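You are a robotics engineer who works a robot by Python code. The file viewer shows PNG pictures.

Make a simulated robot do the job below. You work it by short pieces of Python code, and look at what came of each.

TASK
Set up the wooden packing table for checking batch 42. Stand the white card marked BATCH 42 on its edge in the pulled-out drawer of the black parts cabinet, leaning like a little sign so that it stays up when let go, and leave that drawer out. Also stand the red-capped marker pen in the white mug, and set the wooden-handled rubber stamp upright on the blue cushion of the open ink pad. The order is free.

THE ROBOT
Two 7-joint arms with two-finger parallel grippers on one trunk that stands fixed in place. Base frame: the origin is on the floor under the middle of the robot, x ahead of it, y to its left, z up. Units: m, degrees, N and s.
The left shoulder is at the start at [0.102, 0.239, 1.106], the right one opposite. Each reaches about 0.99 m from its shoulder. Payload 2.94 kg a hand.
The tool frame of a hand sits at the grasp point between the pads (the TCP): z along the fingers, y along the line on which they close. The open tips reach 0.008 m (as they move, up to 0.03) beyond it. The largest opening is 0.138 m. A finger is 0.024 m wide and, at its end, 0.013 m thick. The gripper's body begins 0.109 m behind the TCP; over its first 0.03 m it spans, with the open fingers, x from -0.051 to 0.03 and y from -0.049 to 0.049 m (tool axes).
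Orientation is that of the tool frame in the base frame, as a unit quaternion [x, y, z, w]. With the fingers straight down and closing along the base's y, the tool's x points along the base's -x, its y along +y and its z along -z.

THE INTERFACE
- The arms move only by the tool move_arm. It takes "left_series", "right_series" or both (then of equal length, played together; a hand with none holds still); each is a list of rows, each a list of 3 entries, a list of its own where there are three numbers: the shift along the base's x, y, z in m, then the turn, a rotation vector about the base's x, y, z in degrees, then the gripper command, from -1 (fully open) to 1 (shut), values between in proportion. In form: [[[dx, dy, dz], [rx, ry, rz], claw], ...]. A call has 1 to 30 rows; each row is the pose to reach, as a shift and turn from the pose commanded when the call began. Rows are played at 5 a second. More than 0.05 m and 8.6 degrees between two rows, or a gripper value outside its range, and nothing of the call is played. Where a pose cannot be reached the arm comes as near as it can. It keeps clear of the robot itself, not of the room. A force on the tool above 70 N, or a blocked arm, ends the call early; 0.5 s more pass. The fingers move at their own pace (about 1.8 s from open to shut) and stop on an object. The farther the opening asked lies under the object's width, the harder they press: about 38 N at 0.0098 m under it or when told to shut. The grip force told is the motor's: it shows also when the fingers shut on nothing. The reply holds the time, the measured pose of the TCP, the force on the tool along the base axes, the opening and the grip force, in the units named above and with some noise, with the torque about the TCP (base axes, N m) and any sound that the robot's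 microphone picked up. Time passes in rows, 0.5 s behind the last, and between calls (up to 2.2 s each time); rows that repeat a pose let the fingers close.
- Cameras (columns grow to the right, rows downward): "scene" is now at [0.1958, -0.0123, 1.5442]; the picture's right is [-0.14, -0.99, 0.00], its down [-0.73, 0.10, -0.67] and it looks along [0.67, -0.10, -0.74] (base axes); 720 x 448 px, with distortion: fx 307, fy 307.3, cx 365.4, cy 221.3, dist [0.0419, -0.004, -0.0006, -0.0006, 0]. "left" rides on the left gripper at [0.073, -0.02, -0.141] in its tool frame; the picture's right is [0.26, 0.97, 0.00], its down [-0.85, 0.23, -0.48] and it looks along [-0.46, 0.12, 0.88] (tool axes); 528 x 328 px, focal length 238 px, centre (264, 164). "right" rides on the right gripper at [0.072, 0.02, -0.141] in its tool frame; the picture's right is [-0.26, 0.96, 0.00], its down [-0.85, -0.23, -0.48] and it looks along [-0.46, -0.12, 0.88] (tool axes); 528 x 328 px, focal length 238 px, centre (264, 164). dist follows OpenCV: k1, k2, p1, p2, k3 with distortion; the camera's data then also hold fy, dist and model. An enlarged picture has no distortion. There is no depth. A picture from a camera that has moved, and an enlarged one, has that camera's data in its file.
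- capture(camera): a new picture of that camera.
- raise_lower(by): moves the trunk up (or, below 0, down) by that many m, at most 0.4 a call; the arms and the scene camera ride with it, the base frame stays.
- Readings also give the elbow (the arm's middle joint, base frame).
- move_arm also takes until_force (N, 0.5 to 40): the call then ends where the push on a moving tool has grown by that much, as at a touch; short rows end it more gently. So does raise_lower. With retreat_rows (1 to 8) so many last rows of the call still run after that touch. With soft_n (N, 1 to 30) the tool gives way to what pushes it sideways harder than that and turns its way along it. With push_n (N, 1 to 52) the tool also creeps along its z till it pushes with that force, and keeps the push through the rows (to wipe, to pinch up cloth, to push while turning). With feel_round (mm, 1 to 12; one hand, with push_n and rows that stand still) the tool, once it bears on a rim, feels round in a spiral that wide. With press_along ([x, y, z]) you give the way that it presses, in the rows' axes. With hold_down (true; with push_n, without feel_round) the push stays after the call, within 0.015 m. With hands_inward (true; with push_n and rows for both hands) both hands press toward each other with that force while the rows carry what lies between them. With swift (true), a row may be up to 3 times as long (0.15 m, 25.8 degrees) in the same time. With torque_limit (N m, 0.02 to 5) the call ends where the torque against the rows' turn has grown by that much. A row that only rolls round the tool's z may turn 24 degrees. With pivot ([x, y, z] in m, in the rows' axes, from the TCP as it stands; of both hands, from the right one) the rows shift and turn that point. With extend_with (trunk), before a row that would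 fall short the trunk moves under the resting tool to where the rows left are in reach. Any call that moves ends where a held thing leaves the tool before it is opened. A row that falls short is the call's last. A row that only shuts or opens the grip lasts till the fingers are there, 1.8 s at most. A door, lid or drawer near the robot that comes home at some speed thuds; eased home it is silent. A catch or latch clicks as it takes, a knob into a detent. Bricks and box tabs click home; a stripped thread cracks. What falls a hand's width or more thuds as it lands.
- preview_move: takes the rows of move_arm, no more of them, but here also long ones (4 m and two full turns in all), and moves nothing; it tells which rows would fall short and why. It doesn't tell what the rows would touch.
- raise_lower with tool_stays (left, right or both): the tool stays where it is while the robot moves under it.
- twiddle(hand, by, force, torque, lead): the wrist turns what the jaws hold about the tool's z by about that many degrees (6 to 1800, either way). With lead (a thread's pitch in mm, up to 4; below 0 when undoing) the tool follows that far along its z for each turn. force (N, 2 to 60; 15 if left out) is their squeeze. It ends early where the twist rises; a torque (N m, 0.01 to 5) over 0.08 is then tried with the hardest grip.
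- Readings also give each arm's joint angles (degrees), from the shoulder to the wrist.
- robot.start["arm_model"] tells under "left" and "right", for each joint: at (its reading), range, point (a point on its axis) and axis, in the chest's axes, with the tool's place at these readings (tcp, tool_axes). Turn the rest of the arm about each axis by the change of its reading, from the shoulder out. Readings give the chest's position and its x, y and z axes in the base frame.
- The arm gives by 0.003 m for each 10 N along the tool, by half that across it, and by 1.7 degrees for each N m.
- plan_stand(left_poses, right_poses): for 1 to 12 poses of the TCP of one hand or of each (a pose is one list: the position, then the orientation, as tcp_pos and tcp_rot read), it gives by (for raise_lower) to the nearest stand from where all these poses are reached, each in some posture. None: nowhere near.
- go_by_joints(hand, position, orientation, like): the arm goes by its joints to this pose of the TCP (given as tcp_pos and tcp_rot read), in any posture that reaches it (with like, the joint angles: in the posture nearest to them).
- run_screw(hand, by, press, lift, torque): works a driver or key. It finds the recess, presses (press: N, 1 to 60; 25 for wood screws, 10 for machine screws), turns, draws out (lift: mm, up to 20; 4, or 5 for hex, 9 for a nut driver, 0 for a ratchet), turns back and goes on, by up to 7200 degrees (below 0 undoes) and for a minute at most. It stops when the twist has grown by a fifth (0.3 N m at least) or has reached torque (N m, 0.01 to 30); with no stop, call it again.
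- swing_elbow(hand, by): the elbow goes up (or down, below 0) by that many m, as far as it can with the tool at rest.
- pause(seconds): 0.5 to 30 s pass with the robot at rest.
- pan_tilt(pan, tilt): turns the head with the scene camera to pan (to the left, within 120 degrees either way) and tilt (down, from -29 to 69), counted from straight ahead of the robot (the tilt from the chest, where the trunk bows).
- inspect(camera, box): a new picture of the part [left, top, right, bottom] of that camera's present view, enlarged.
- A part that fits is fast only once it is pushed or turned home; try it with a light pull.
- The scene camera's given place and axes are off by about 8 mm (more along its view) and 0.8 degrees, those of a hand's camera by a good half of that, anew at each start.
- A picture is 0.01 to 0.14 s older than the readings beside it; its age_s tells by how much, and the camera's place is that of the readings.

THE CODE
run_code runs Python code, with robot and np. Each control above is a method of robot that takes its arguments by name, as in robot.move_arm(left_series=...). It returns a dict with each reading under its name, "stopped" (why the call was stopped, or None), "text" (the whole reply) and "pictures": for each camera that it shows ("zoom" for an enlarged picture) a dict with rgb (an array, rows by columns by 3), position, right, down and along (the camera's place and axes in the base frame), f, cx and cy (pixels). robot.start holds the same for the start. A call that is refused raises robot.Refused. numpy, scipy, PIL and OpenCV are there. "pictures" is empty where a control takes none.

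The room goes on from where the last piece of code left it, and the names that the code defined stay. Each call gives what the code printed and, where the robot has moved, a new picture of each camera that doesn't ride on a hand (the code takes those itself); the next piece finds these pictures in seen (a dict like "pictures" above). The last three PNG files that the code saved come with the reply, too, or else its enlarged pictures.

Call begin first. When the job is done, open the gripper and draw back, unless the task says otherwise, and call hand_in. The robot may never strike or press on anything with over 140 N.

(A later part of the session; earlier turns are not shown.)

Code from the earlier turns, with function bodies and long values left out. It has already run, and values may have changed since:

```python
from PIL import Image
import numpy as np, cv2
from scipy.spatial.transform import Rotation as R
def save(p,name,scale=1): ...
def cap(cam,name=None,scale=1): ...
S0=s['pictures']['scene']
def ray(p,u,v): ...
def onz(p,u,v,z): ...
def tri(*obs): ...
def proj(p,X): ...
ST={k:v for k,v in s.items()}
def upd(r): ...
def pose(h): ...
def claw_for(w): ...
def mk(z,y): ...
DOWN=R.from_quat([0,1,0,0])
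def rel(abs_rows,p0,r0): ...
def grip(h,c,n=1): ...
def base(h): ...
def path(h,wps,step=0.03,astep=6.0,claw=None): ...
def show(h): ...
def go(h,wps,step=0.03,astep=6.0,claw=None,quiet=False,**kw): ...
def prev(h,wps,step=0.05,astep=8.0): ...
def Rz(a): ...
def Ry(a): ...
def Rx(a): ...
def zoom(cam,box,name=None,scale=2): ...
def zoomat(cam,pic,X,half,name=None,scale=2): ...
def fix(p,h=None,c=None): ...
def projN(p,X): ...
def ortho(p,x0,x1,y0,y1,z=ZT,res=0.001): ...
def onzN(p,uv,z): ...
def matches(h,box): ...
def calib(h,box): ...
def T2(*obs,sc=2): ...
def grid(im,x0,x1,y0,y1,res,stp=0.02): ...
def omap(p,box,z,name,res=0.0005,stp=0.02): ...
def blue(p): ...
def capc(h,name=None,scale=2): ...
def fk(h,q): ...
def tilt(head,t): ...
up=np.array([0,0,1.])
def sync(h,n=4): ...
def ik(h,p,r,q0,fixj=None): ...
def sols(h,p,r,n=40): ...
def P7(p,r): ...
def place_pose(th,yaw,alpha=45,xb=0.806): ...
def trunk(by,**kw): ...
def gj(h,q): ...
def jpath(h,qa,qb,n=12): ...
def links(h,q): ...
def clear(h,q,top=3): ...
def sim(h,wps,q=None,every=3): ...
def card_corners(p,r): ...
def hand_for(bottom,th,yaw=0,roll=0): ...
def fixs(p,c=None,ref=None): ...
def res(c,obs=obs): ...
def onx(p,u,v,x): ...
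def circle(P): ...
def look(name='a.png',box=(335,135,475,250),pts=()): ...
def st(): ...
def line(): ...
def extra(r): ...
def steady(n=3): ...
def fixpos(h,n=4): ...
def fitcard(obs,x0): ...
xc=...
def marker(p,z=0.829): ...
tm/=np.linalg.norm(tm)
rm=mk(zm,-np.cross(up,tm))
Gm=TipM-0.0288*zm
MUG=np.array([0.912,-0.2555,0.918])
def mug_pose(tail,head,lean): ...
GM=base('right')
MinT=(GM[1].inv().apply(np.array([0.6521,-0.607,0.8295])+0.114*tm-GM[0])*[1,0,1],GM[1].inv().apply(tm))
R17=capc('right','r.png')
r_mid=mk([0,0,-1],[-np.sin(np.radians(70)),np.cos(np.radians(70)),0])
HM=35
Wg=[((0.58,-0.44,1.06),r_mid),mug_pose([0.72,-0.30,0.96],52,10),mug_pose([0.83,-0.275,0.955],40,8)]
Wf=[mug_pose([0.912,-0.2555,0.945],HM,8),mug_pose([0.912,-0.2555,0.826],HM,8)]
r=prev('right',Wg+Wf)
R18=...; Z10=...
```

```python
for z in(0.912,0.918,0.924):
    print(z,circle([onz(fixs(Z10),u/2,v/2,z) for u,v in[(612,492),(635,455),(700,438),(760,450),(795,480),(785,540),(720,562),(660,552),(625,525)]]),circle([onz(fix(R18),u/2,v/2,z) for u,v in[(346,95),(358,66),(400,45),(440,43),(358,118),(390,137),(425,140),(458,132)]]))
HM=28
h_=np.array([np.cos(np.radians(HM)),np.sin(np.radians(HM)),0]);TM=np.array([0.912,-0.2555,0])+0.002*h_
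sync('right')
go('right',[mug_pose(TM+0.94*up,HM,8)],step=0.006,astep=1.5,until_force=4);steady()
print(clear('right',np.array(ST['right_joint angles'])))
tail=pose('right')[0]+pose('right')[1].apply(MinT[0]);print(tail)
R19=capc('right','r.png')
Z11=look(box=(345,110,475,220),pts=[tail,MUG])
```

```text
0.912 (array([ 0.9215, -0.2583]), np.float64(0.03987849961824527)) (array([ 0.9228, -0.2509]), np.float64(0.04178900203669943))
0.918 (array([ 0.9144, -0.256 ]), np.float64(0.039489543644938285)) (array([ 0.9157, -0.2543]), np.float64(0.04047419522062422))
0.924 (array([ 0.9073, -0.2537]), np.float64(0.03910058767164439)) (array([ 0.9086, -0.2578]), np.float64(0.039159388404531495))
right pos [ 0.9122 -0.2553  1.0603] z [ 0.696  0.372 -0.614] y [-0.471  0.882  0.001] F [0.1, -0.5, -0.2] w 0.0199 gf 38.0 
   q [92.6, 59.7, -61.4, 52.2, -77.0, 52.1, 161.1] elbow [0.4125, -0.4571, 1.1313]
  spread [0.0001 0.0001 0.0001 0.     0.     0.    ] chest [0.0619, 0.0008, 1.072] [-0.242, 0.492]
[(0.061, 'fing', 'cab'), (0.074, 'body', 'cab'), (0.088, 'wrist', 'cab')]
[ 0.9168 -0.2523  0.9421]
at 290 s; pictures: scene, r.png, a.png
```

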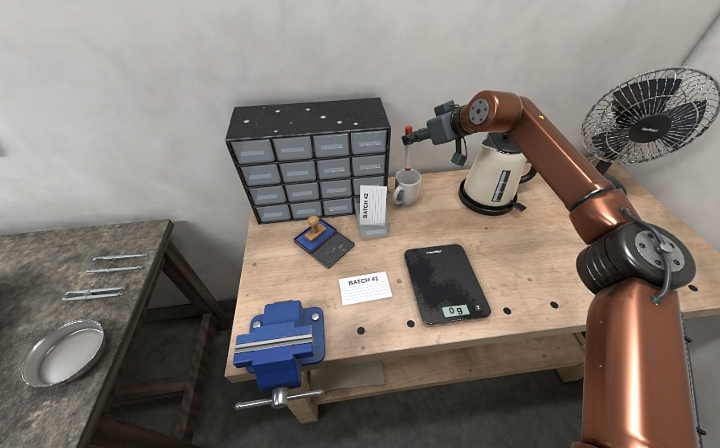

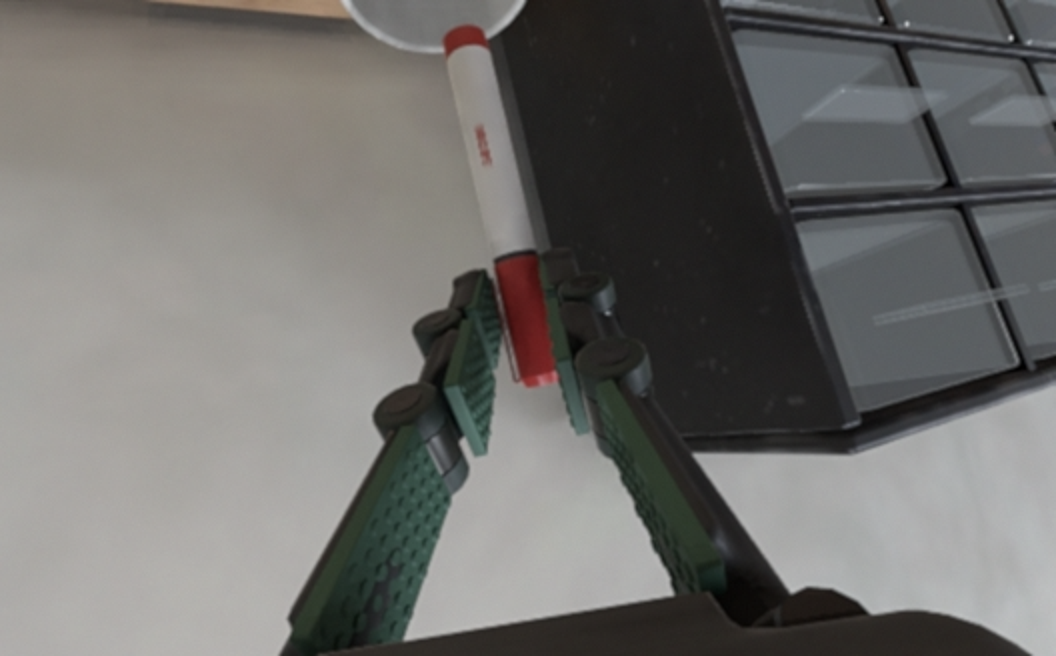

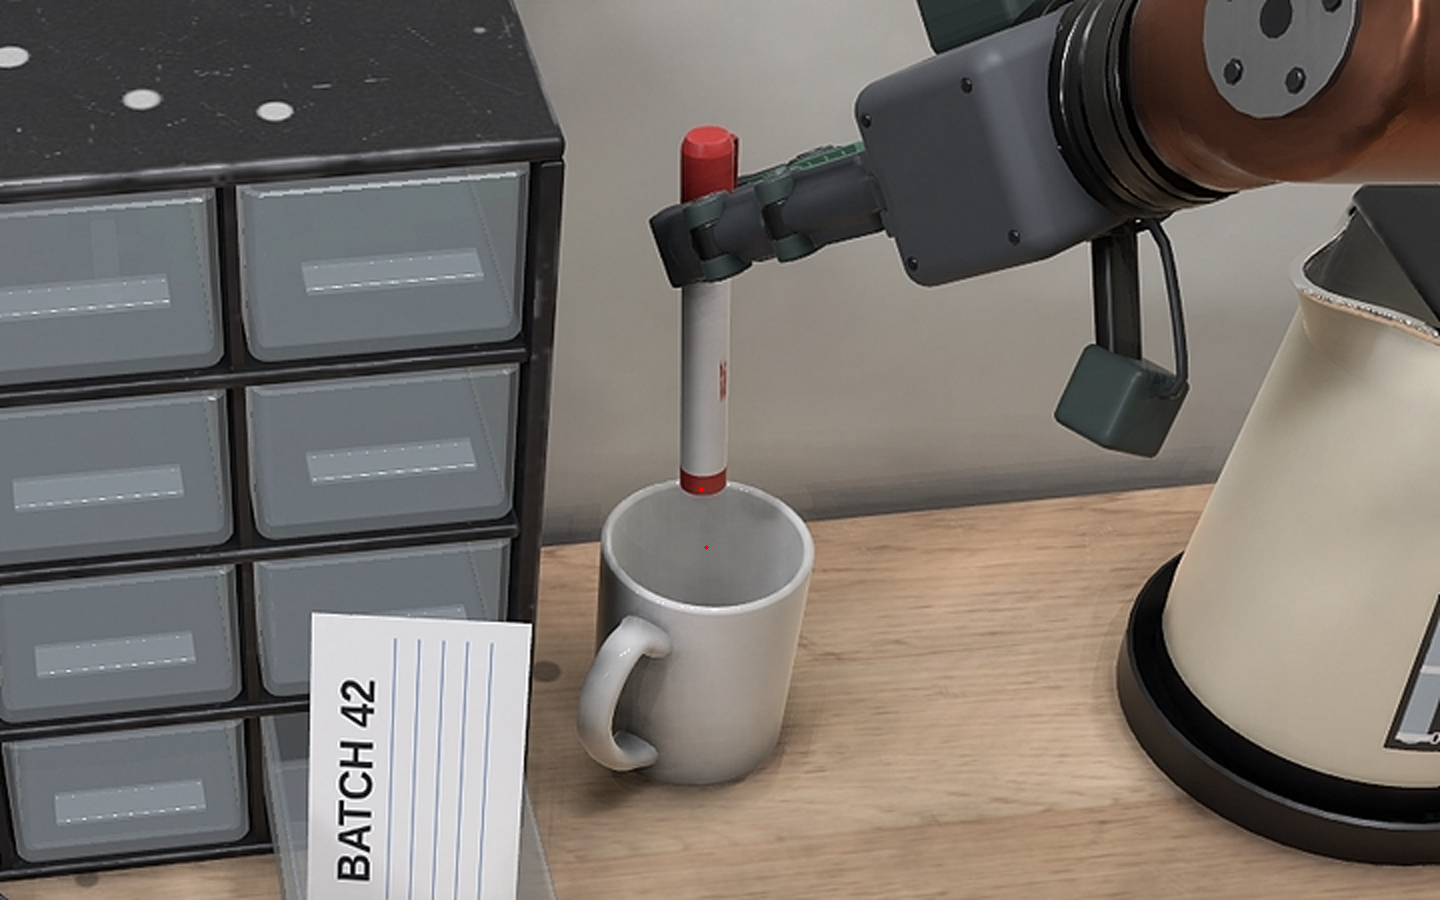

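```python
sync('right')
r=go('right',[mug_pose(TM+0.842*up,HM,8)],step=0.005,until_force=3)
print(clear('right',np.array(ST['right_joint angles'])))
if not r['stopped']: r=go('right',[mug_pose(TM+0.820*up,HM,8)],step=0.001,until_force=2)
tail=pose('right')[0]+pose('right')[1].apply(MinT[0]);print(tail)
R19=capc('right','r.png')
Z11=look(box=(355,130,475,225),pts=[MUG])
```

```text
right pos [ 0.9061 -0.2569  0.9595] z [ 0.697  0.364 -0.617] y [-0.464  0.886 -0.001] F [-0.4, 0.8, -0.6] w 0.0199 gf 37.5 
   q [84.0, 60.2, -63.5, 57.8, -77.3, 42.3, 161.8] elbow [0.4044, -0.4726, 1.0845]
[(0.041, 'fing', 'mug'), (0.063, 'fing', 'cab'), (0.07, 'hub', 'kettle2')]
  >> stopped in row 21 (right hand): the force on the tool changed by as much as was asked; the commanded pose now lies on the row's line, as far along as the tool got
right pos [ 0.9078 -0.2582  0.9423] z [ 0.698  0.364 -0.617] y [-0.462  0.887 -0.   ] F [-0.2, -0.4, 0.8] w 0.0199 gf 37.8 
   q [82.5, 59.9, -63.6, 58.0, -77.3, 40.8, 161.3] elbow [0.4027, -0.4715, 1.0777]
[ 0.9123 -0.2559  0.824 ]
at 299 s; pictures: scene, r.png, a.png
```

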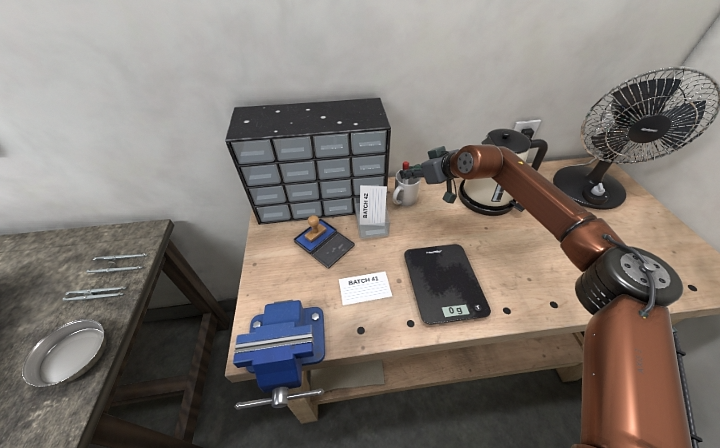

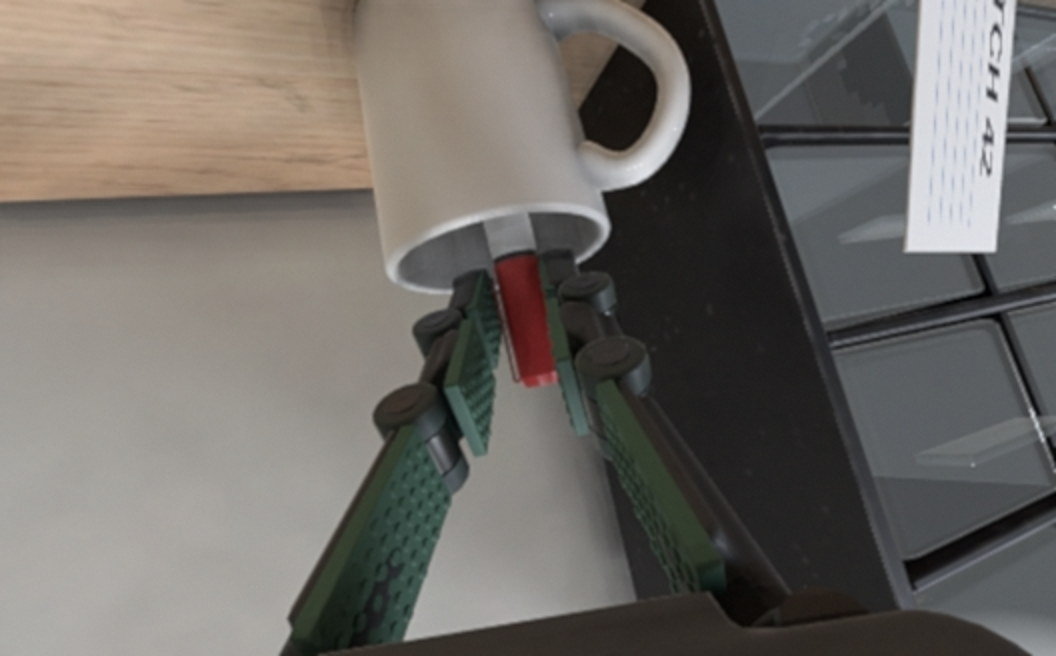

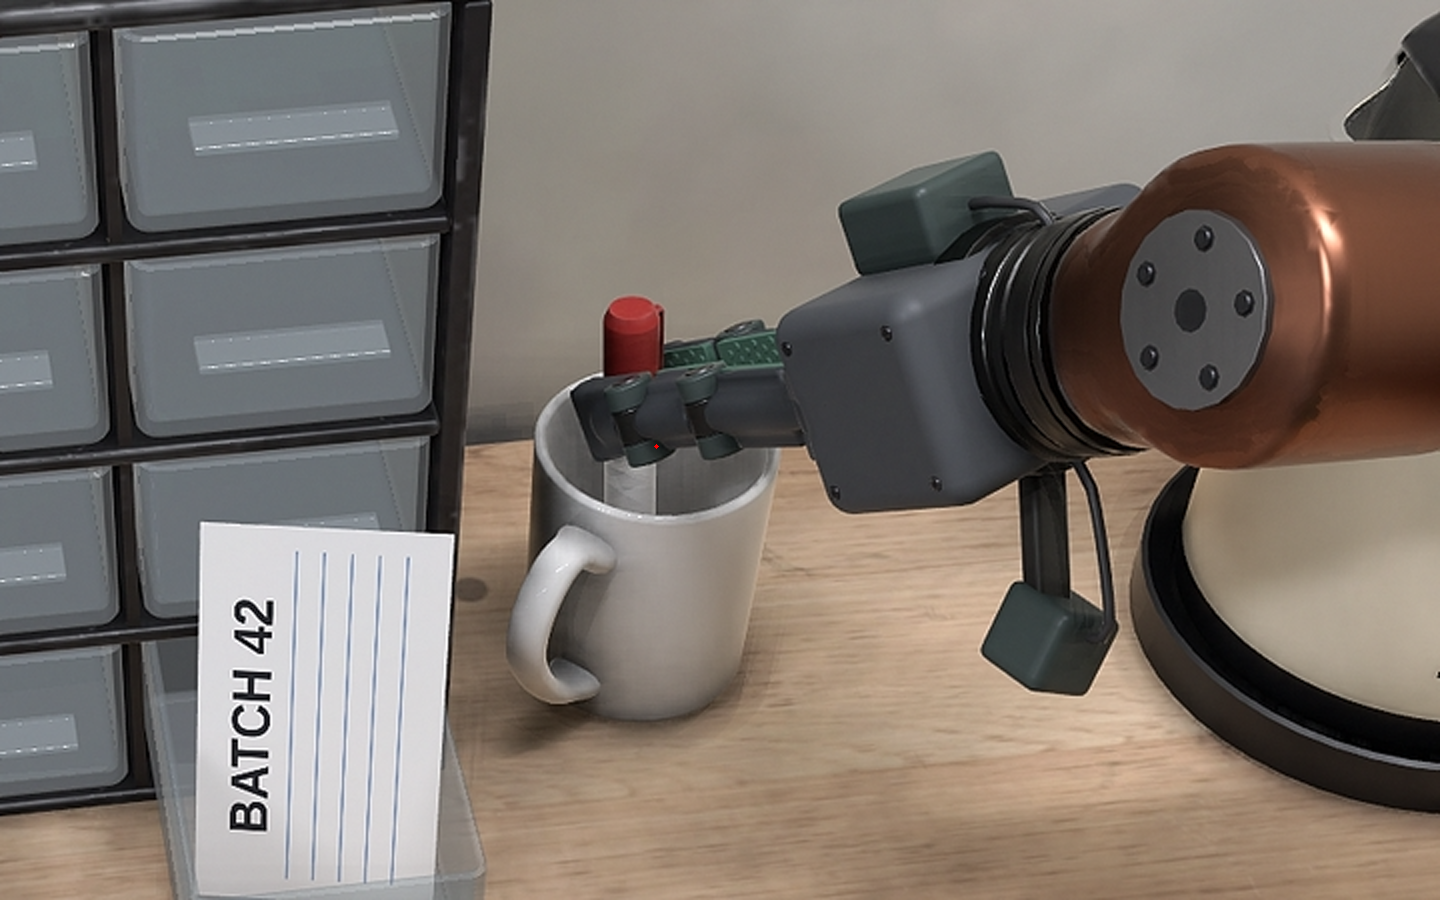

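```python
for w in (0.019,0.024,0.029): grip('right',claw_for(w))
sync('right');p,r_=base('right');z_=r_.as_matrix()[:,2]
go('right',[(p-0.03*z_+0.008*up,r_)],step=0.004,until_force=4)
R19=capc('right','r.png')
go('right',[(p-0.12*z_+0.03*up,r_)],step=0.01)
Z11=look(box=(335,130,475,245))
```

```text
right pos [ 0.9068 -0.2559  0.9432] z [ 0.697  0.364 -0.617] y [-0.464  0.886 -0.001] F [0.2, -0.4, 0.5] w 0.0191 gf 0.2 
   q [82.6, 59.9, -63.7, 58.1, -77.4, 40.8, 161.4] elbow [0.4017, -0.473, 1.0826]
right pos [ 0.9066 -0.2562  0.9418] z [ 0.698  0.364 -0.617] y [-0.462  0.887 -0.   ] F [0.3, 0.0, 0.7] w 0.0236 gf 0.4 
   q [82.6, 60.0, -63.7, 58.3, -77.5, 40.8, 161.6] elbow [0.4038, -0.4732, 1.0786]
right pos [ 0.9072 -0.2563  0.9425] z [ 0.698  0.364 -0.617] y [-0.462  0.887 -0.   ] F [-0.3, -0.1, -0.1] w 0.0287 gf 0.3 
   q [82.7, 60.0, -63.7, 58.2, -77.4, 40.9, 161.6] elbow [0.4004, -0.474, 1.0779]
right pos [ 0.887  -0.2679  0.9688] z [ 0.698  0.364 -0.617] y [-0.462  0.887 -0.   ] F [0.0, -0.4, -0.2] w 0.0287 gf 0.4 
   q [83.5, 64.4, -63.5, 63.4, -77.8, 42.4, 164.4] elbow [0.3866, -0.4941, 1.0944]
right pos [ 0.824  -0.2999  1.0456] z [ 0.698  0.364 -0.617] y [-0.462  0.887 -0.   ] F [-0.4, 0.3, -0.5] w 0.0287 gf 0.1 
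   q [85.7, 76.3, -61.0, 75.3, -76.3, 48.1, 169.1] elbow [0.3336, -0.5382, 1.1343]
at 306 s; pictures: scene, r.png, a.png
```

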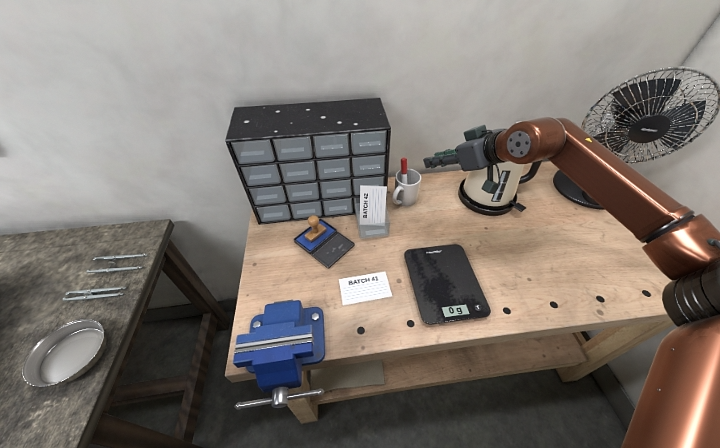

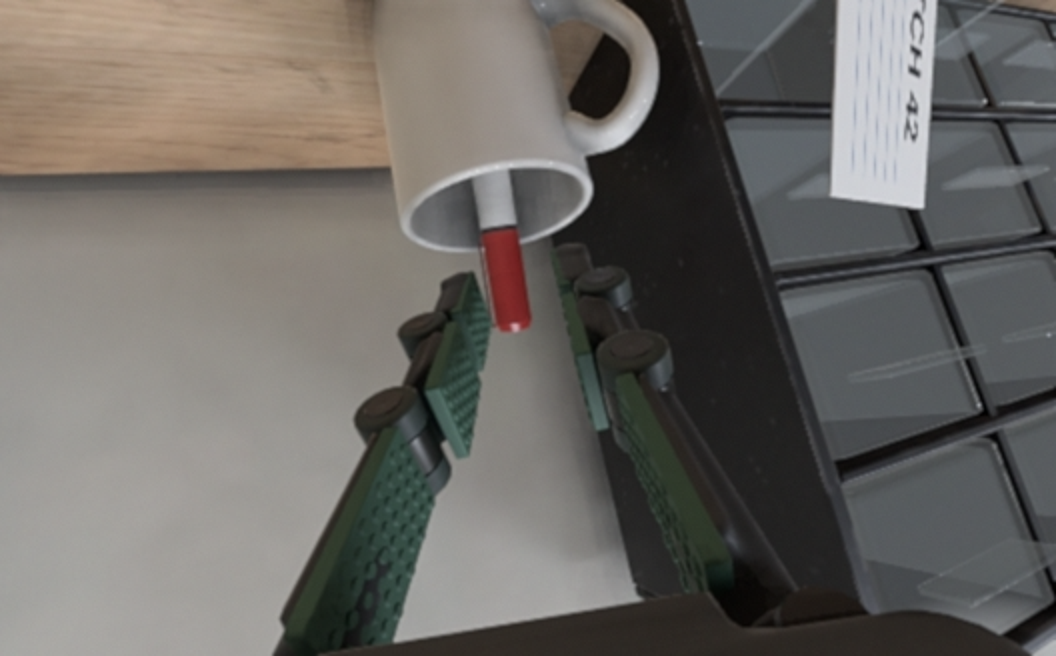

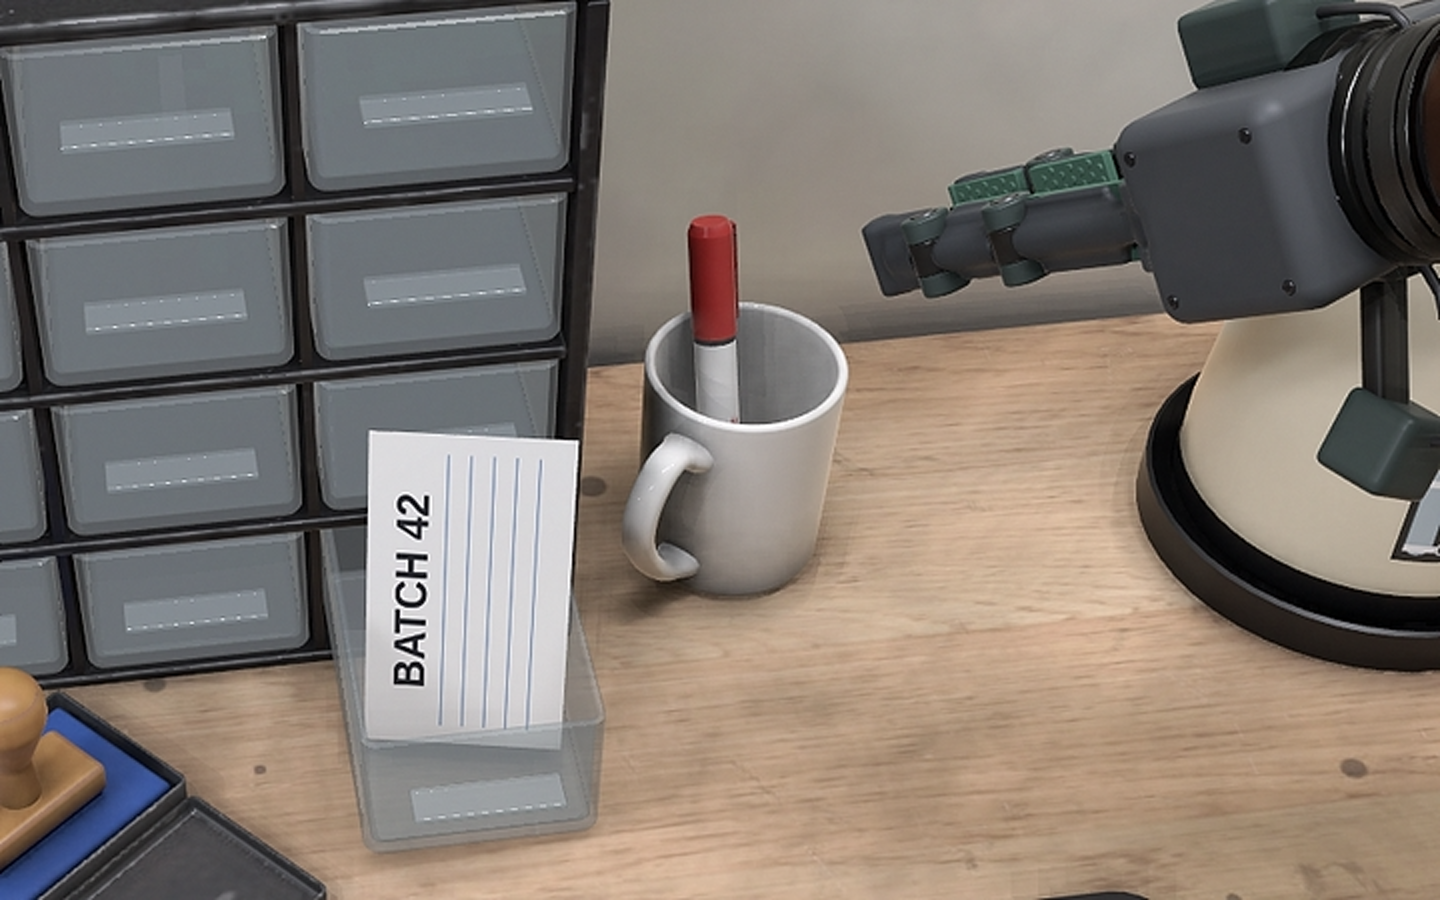

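```python
go('right',[((0.74,-0.32,1.10),tilt(50,55))],step=0.012,astep=3)
R20=capc('right');Zr=zoomat('right',fix(R20),[0.869,-0.15,1.03],150,'r.png')
go('right',[((0.55,-0.42,1.12),tilt(70,20))],step=0.02,astep=4,claw=-1)
upd(robot.pause(seconds=10))
Ze=zoom('scene',[220,140,440,280])
import glob;print(sorted(glob.glob('*zoom*'))[:3],ST['chest position'])
A=Image.open(sorted(glob.glob('*zoom*'))[0]).convert('RGB');Bm=Image.fromarray(np.asarray(Ze['rgb']).astype(np.uint8))
C=Image.new('RGB',(1440,A.height));C.paste(A,(0,0));C.paste(Bm,(720,0));C.save('a.png')
Zf=look('b.png',box=(220,90,440,280))
```

```text
right pos [ 0.74   -0.3223  1.0991] z [ 0.526  0.632 -0.569] y [-0.767  0.642  0.004] F [0.2, -0.6, -0.1] w 0.0287 gf 0.0 
   q [75.4, 83.3, -48.2, 75.7, -50.9, 60.7, 135.8] elbow [0.2875, -0.5699, 1.1246]
right pos [ 0.5494 -0.4202  1.1212] z [ 0.115  0.324 -0.939] y [-0.94   0.341  0.002] F [1.1, -0.3, 0.2] w 0.138 gf 0.1 
   q [88.3, 95.0, -50.6, 78.6, -61.7, 105.1, 125.5] elbow [0.2291, -0.583, 1.1891]
[] [0.0617, 0.0003, 1.0735]
Traceback (most recent call last):
  File "code72", line 8, in <module>
    A=Image.open(sorted(glob.glob('*zoom*'))[0]).convert('RGB');Bm=Image.fromarray(np.asarray(Ze['rgb']).astype(np.uint8))
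                 ~~~~~~~~~~~~~~~~~~~~~~~~~~~^^^
IndexError: list index out of range
at 321 s; pictures: scene, r.png
```

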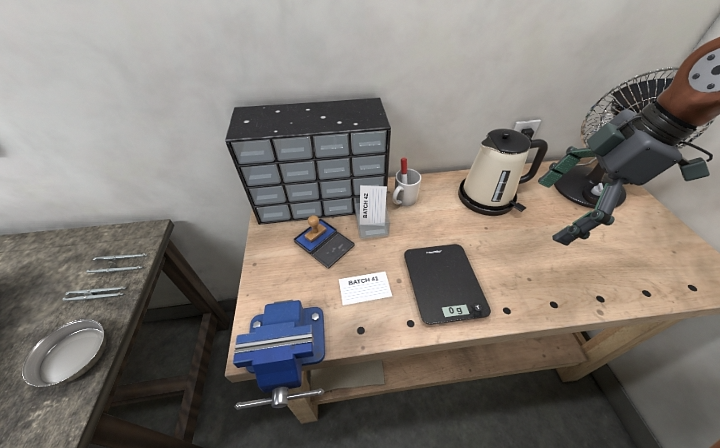

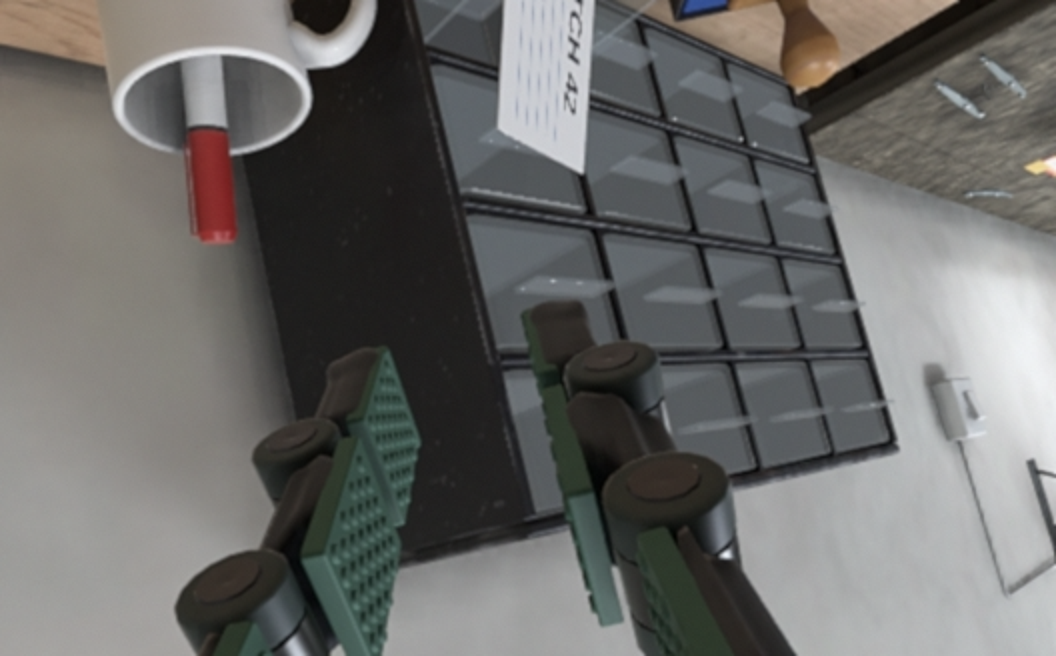

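```python
Sn=cap('scene')
a=np.asarray(S0['rgb']).astype(np.uint8)[90:340,215:545];b=np.asarray(Sn['rgb']).astype(np.uint8)[90:340,215:545]
Image.fromarray(np.hstack([a,b])).resize((1650,625),Image.BICUBIC).save('a.png')
def cc_(x):
    Rc=Rz(x[3])*Ry(x[4])*Rx(x[5]);return [x[:3]+Rc.apply(v) for v in([0,0.0381,0],[0,-0.0381,0],[0,-0.0381,0.127],[0,0.0381,0.127])]
Zf=look('b.png',box=(270,95,450,275),pts=cc_(xc)+[(0.869,-0.1797,1.1192),(0.7622,-0.0834,0.8866),(0.7619,-0.1717,0.8861),MUG])
Zk=look('c.png',box=(440,105,600,235),pts=[(0.8903,-0.4472,1.03),(0.895,-0.5173,1.0551)])
```

```text
at 321 s; pictures: a.png, b.png, c.png
```

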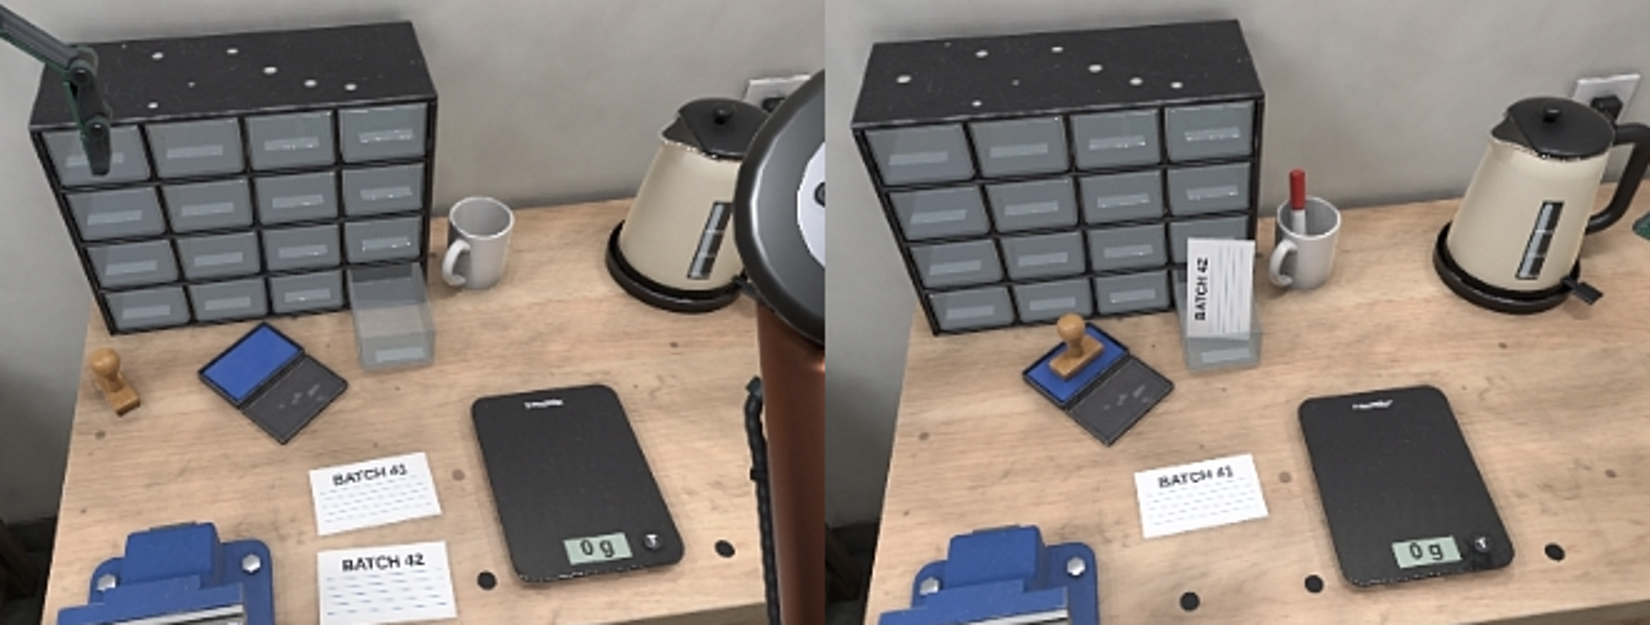

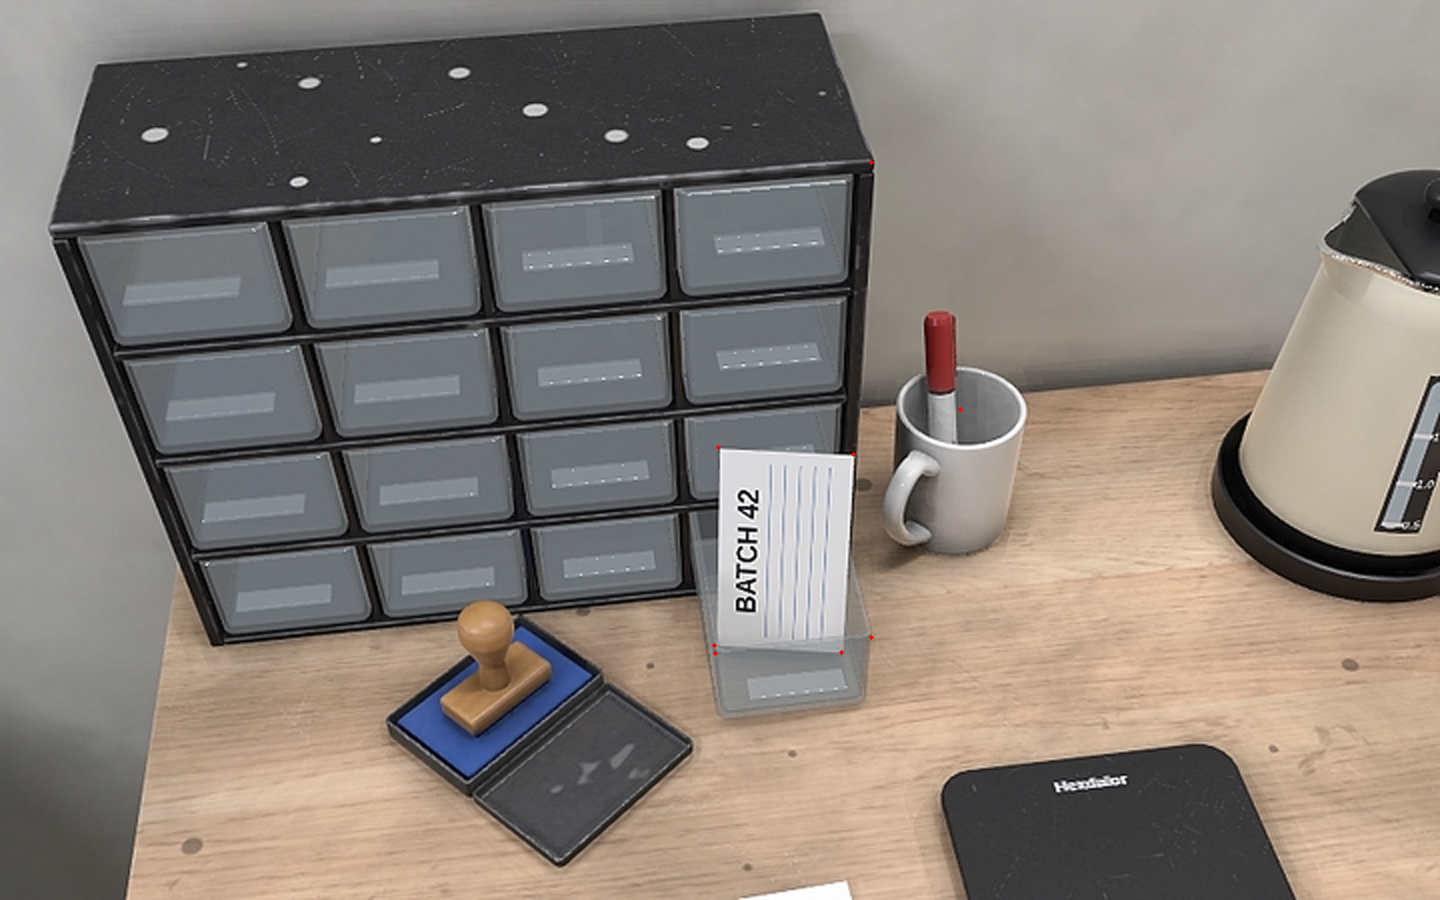

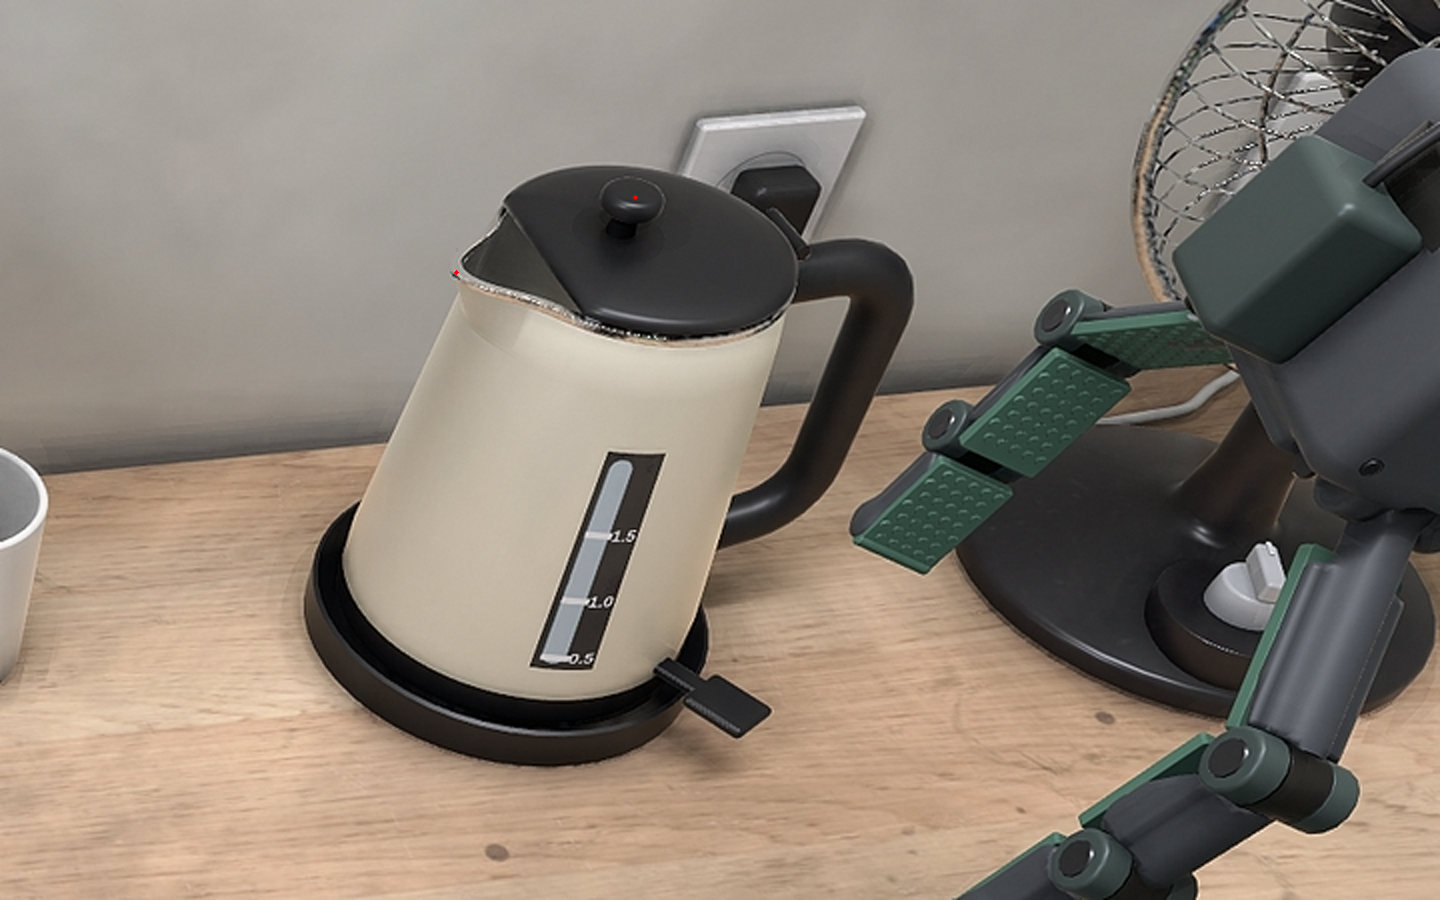

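Request:
hand_in()

```text
Handed in.
```

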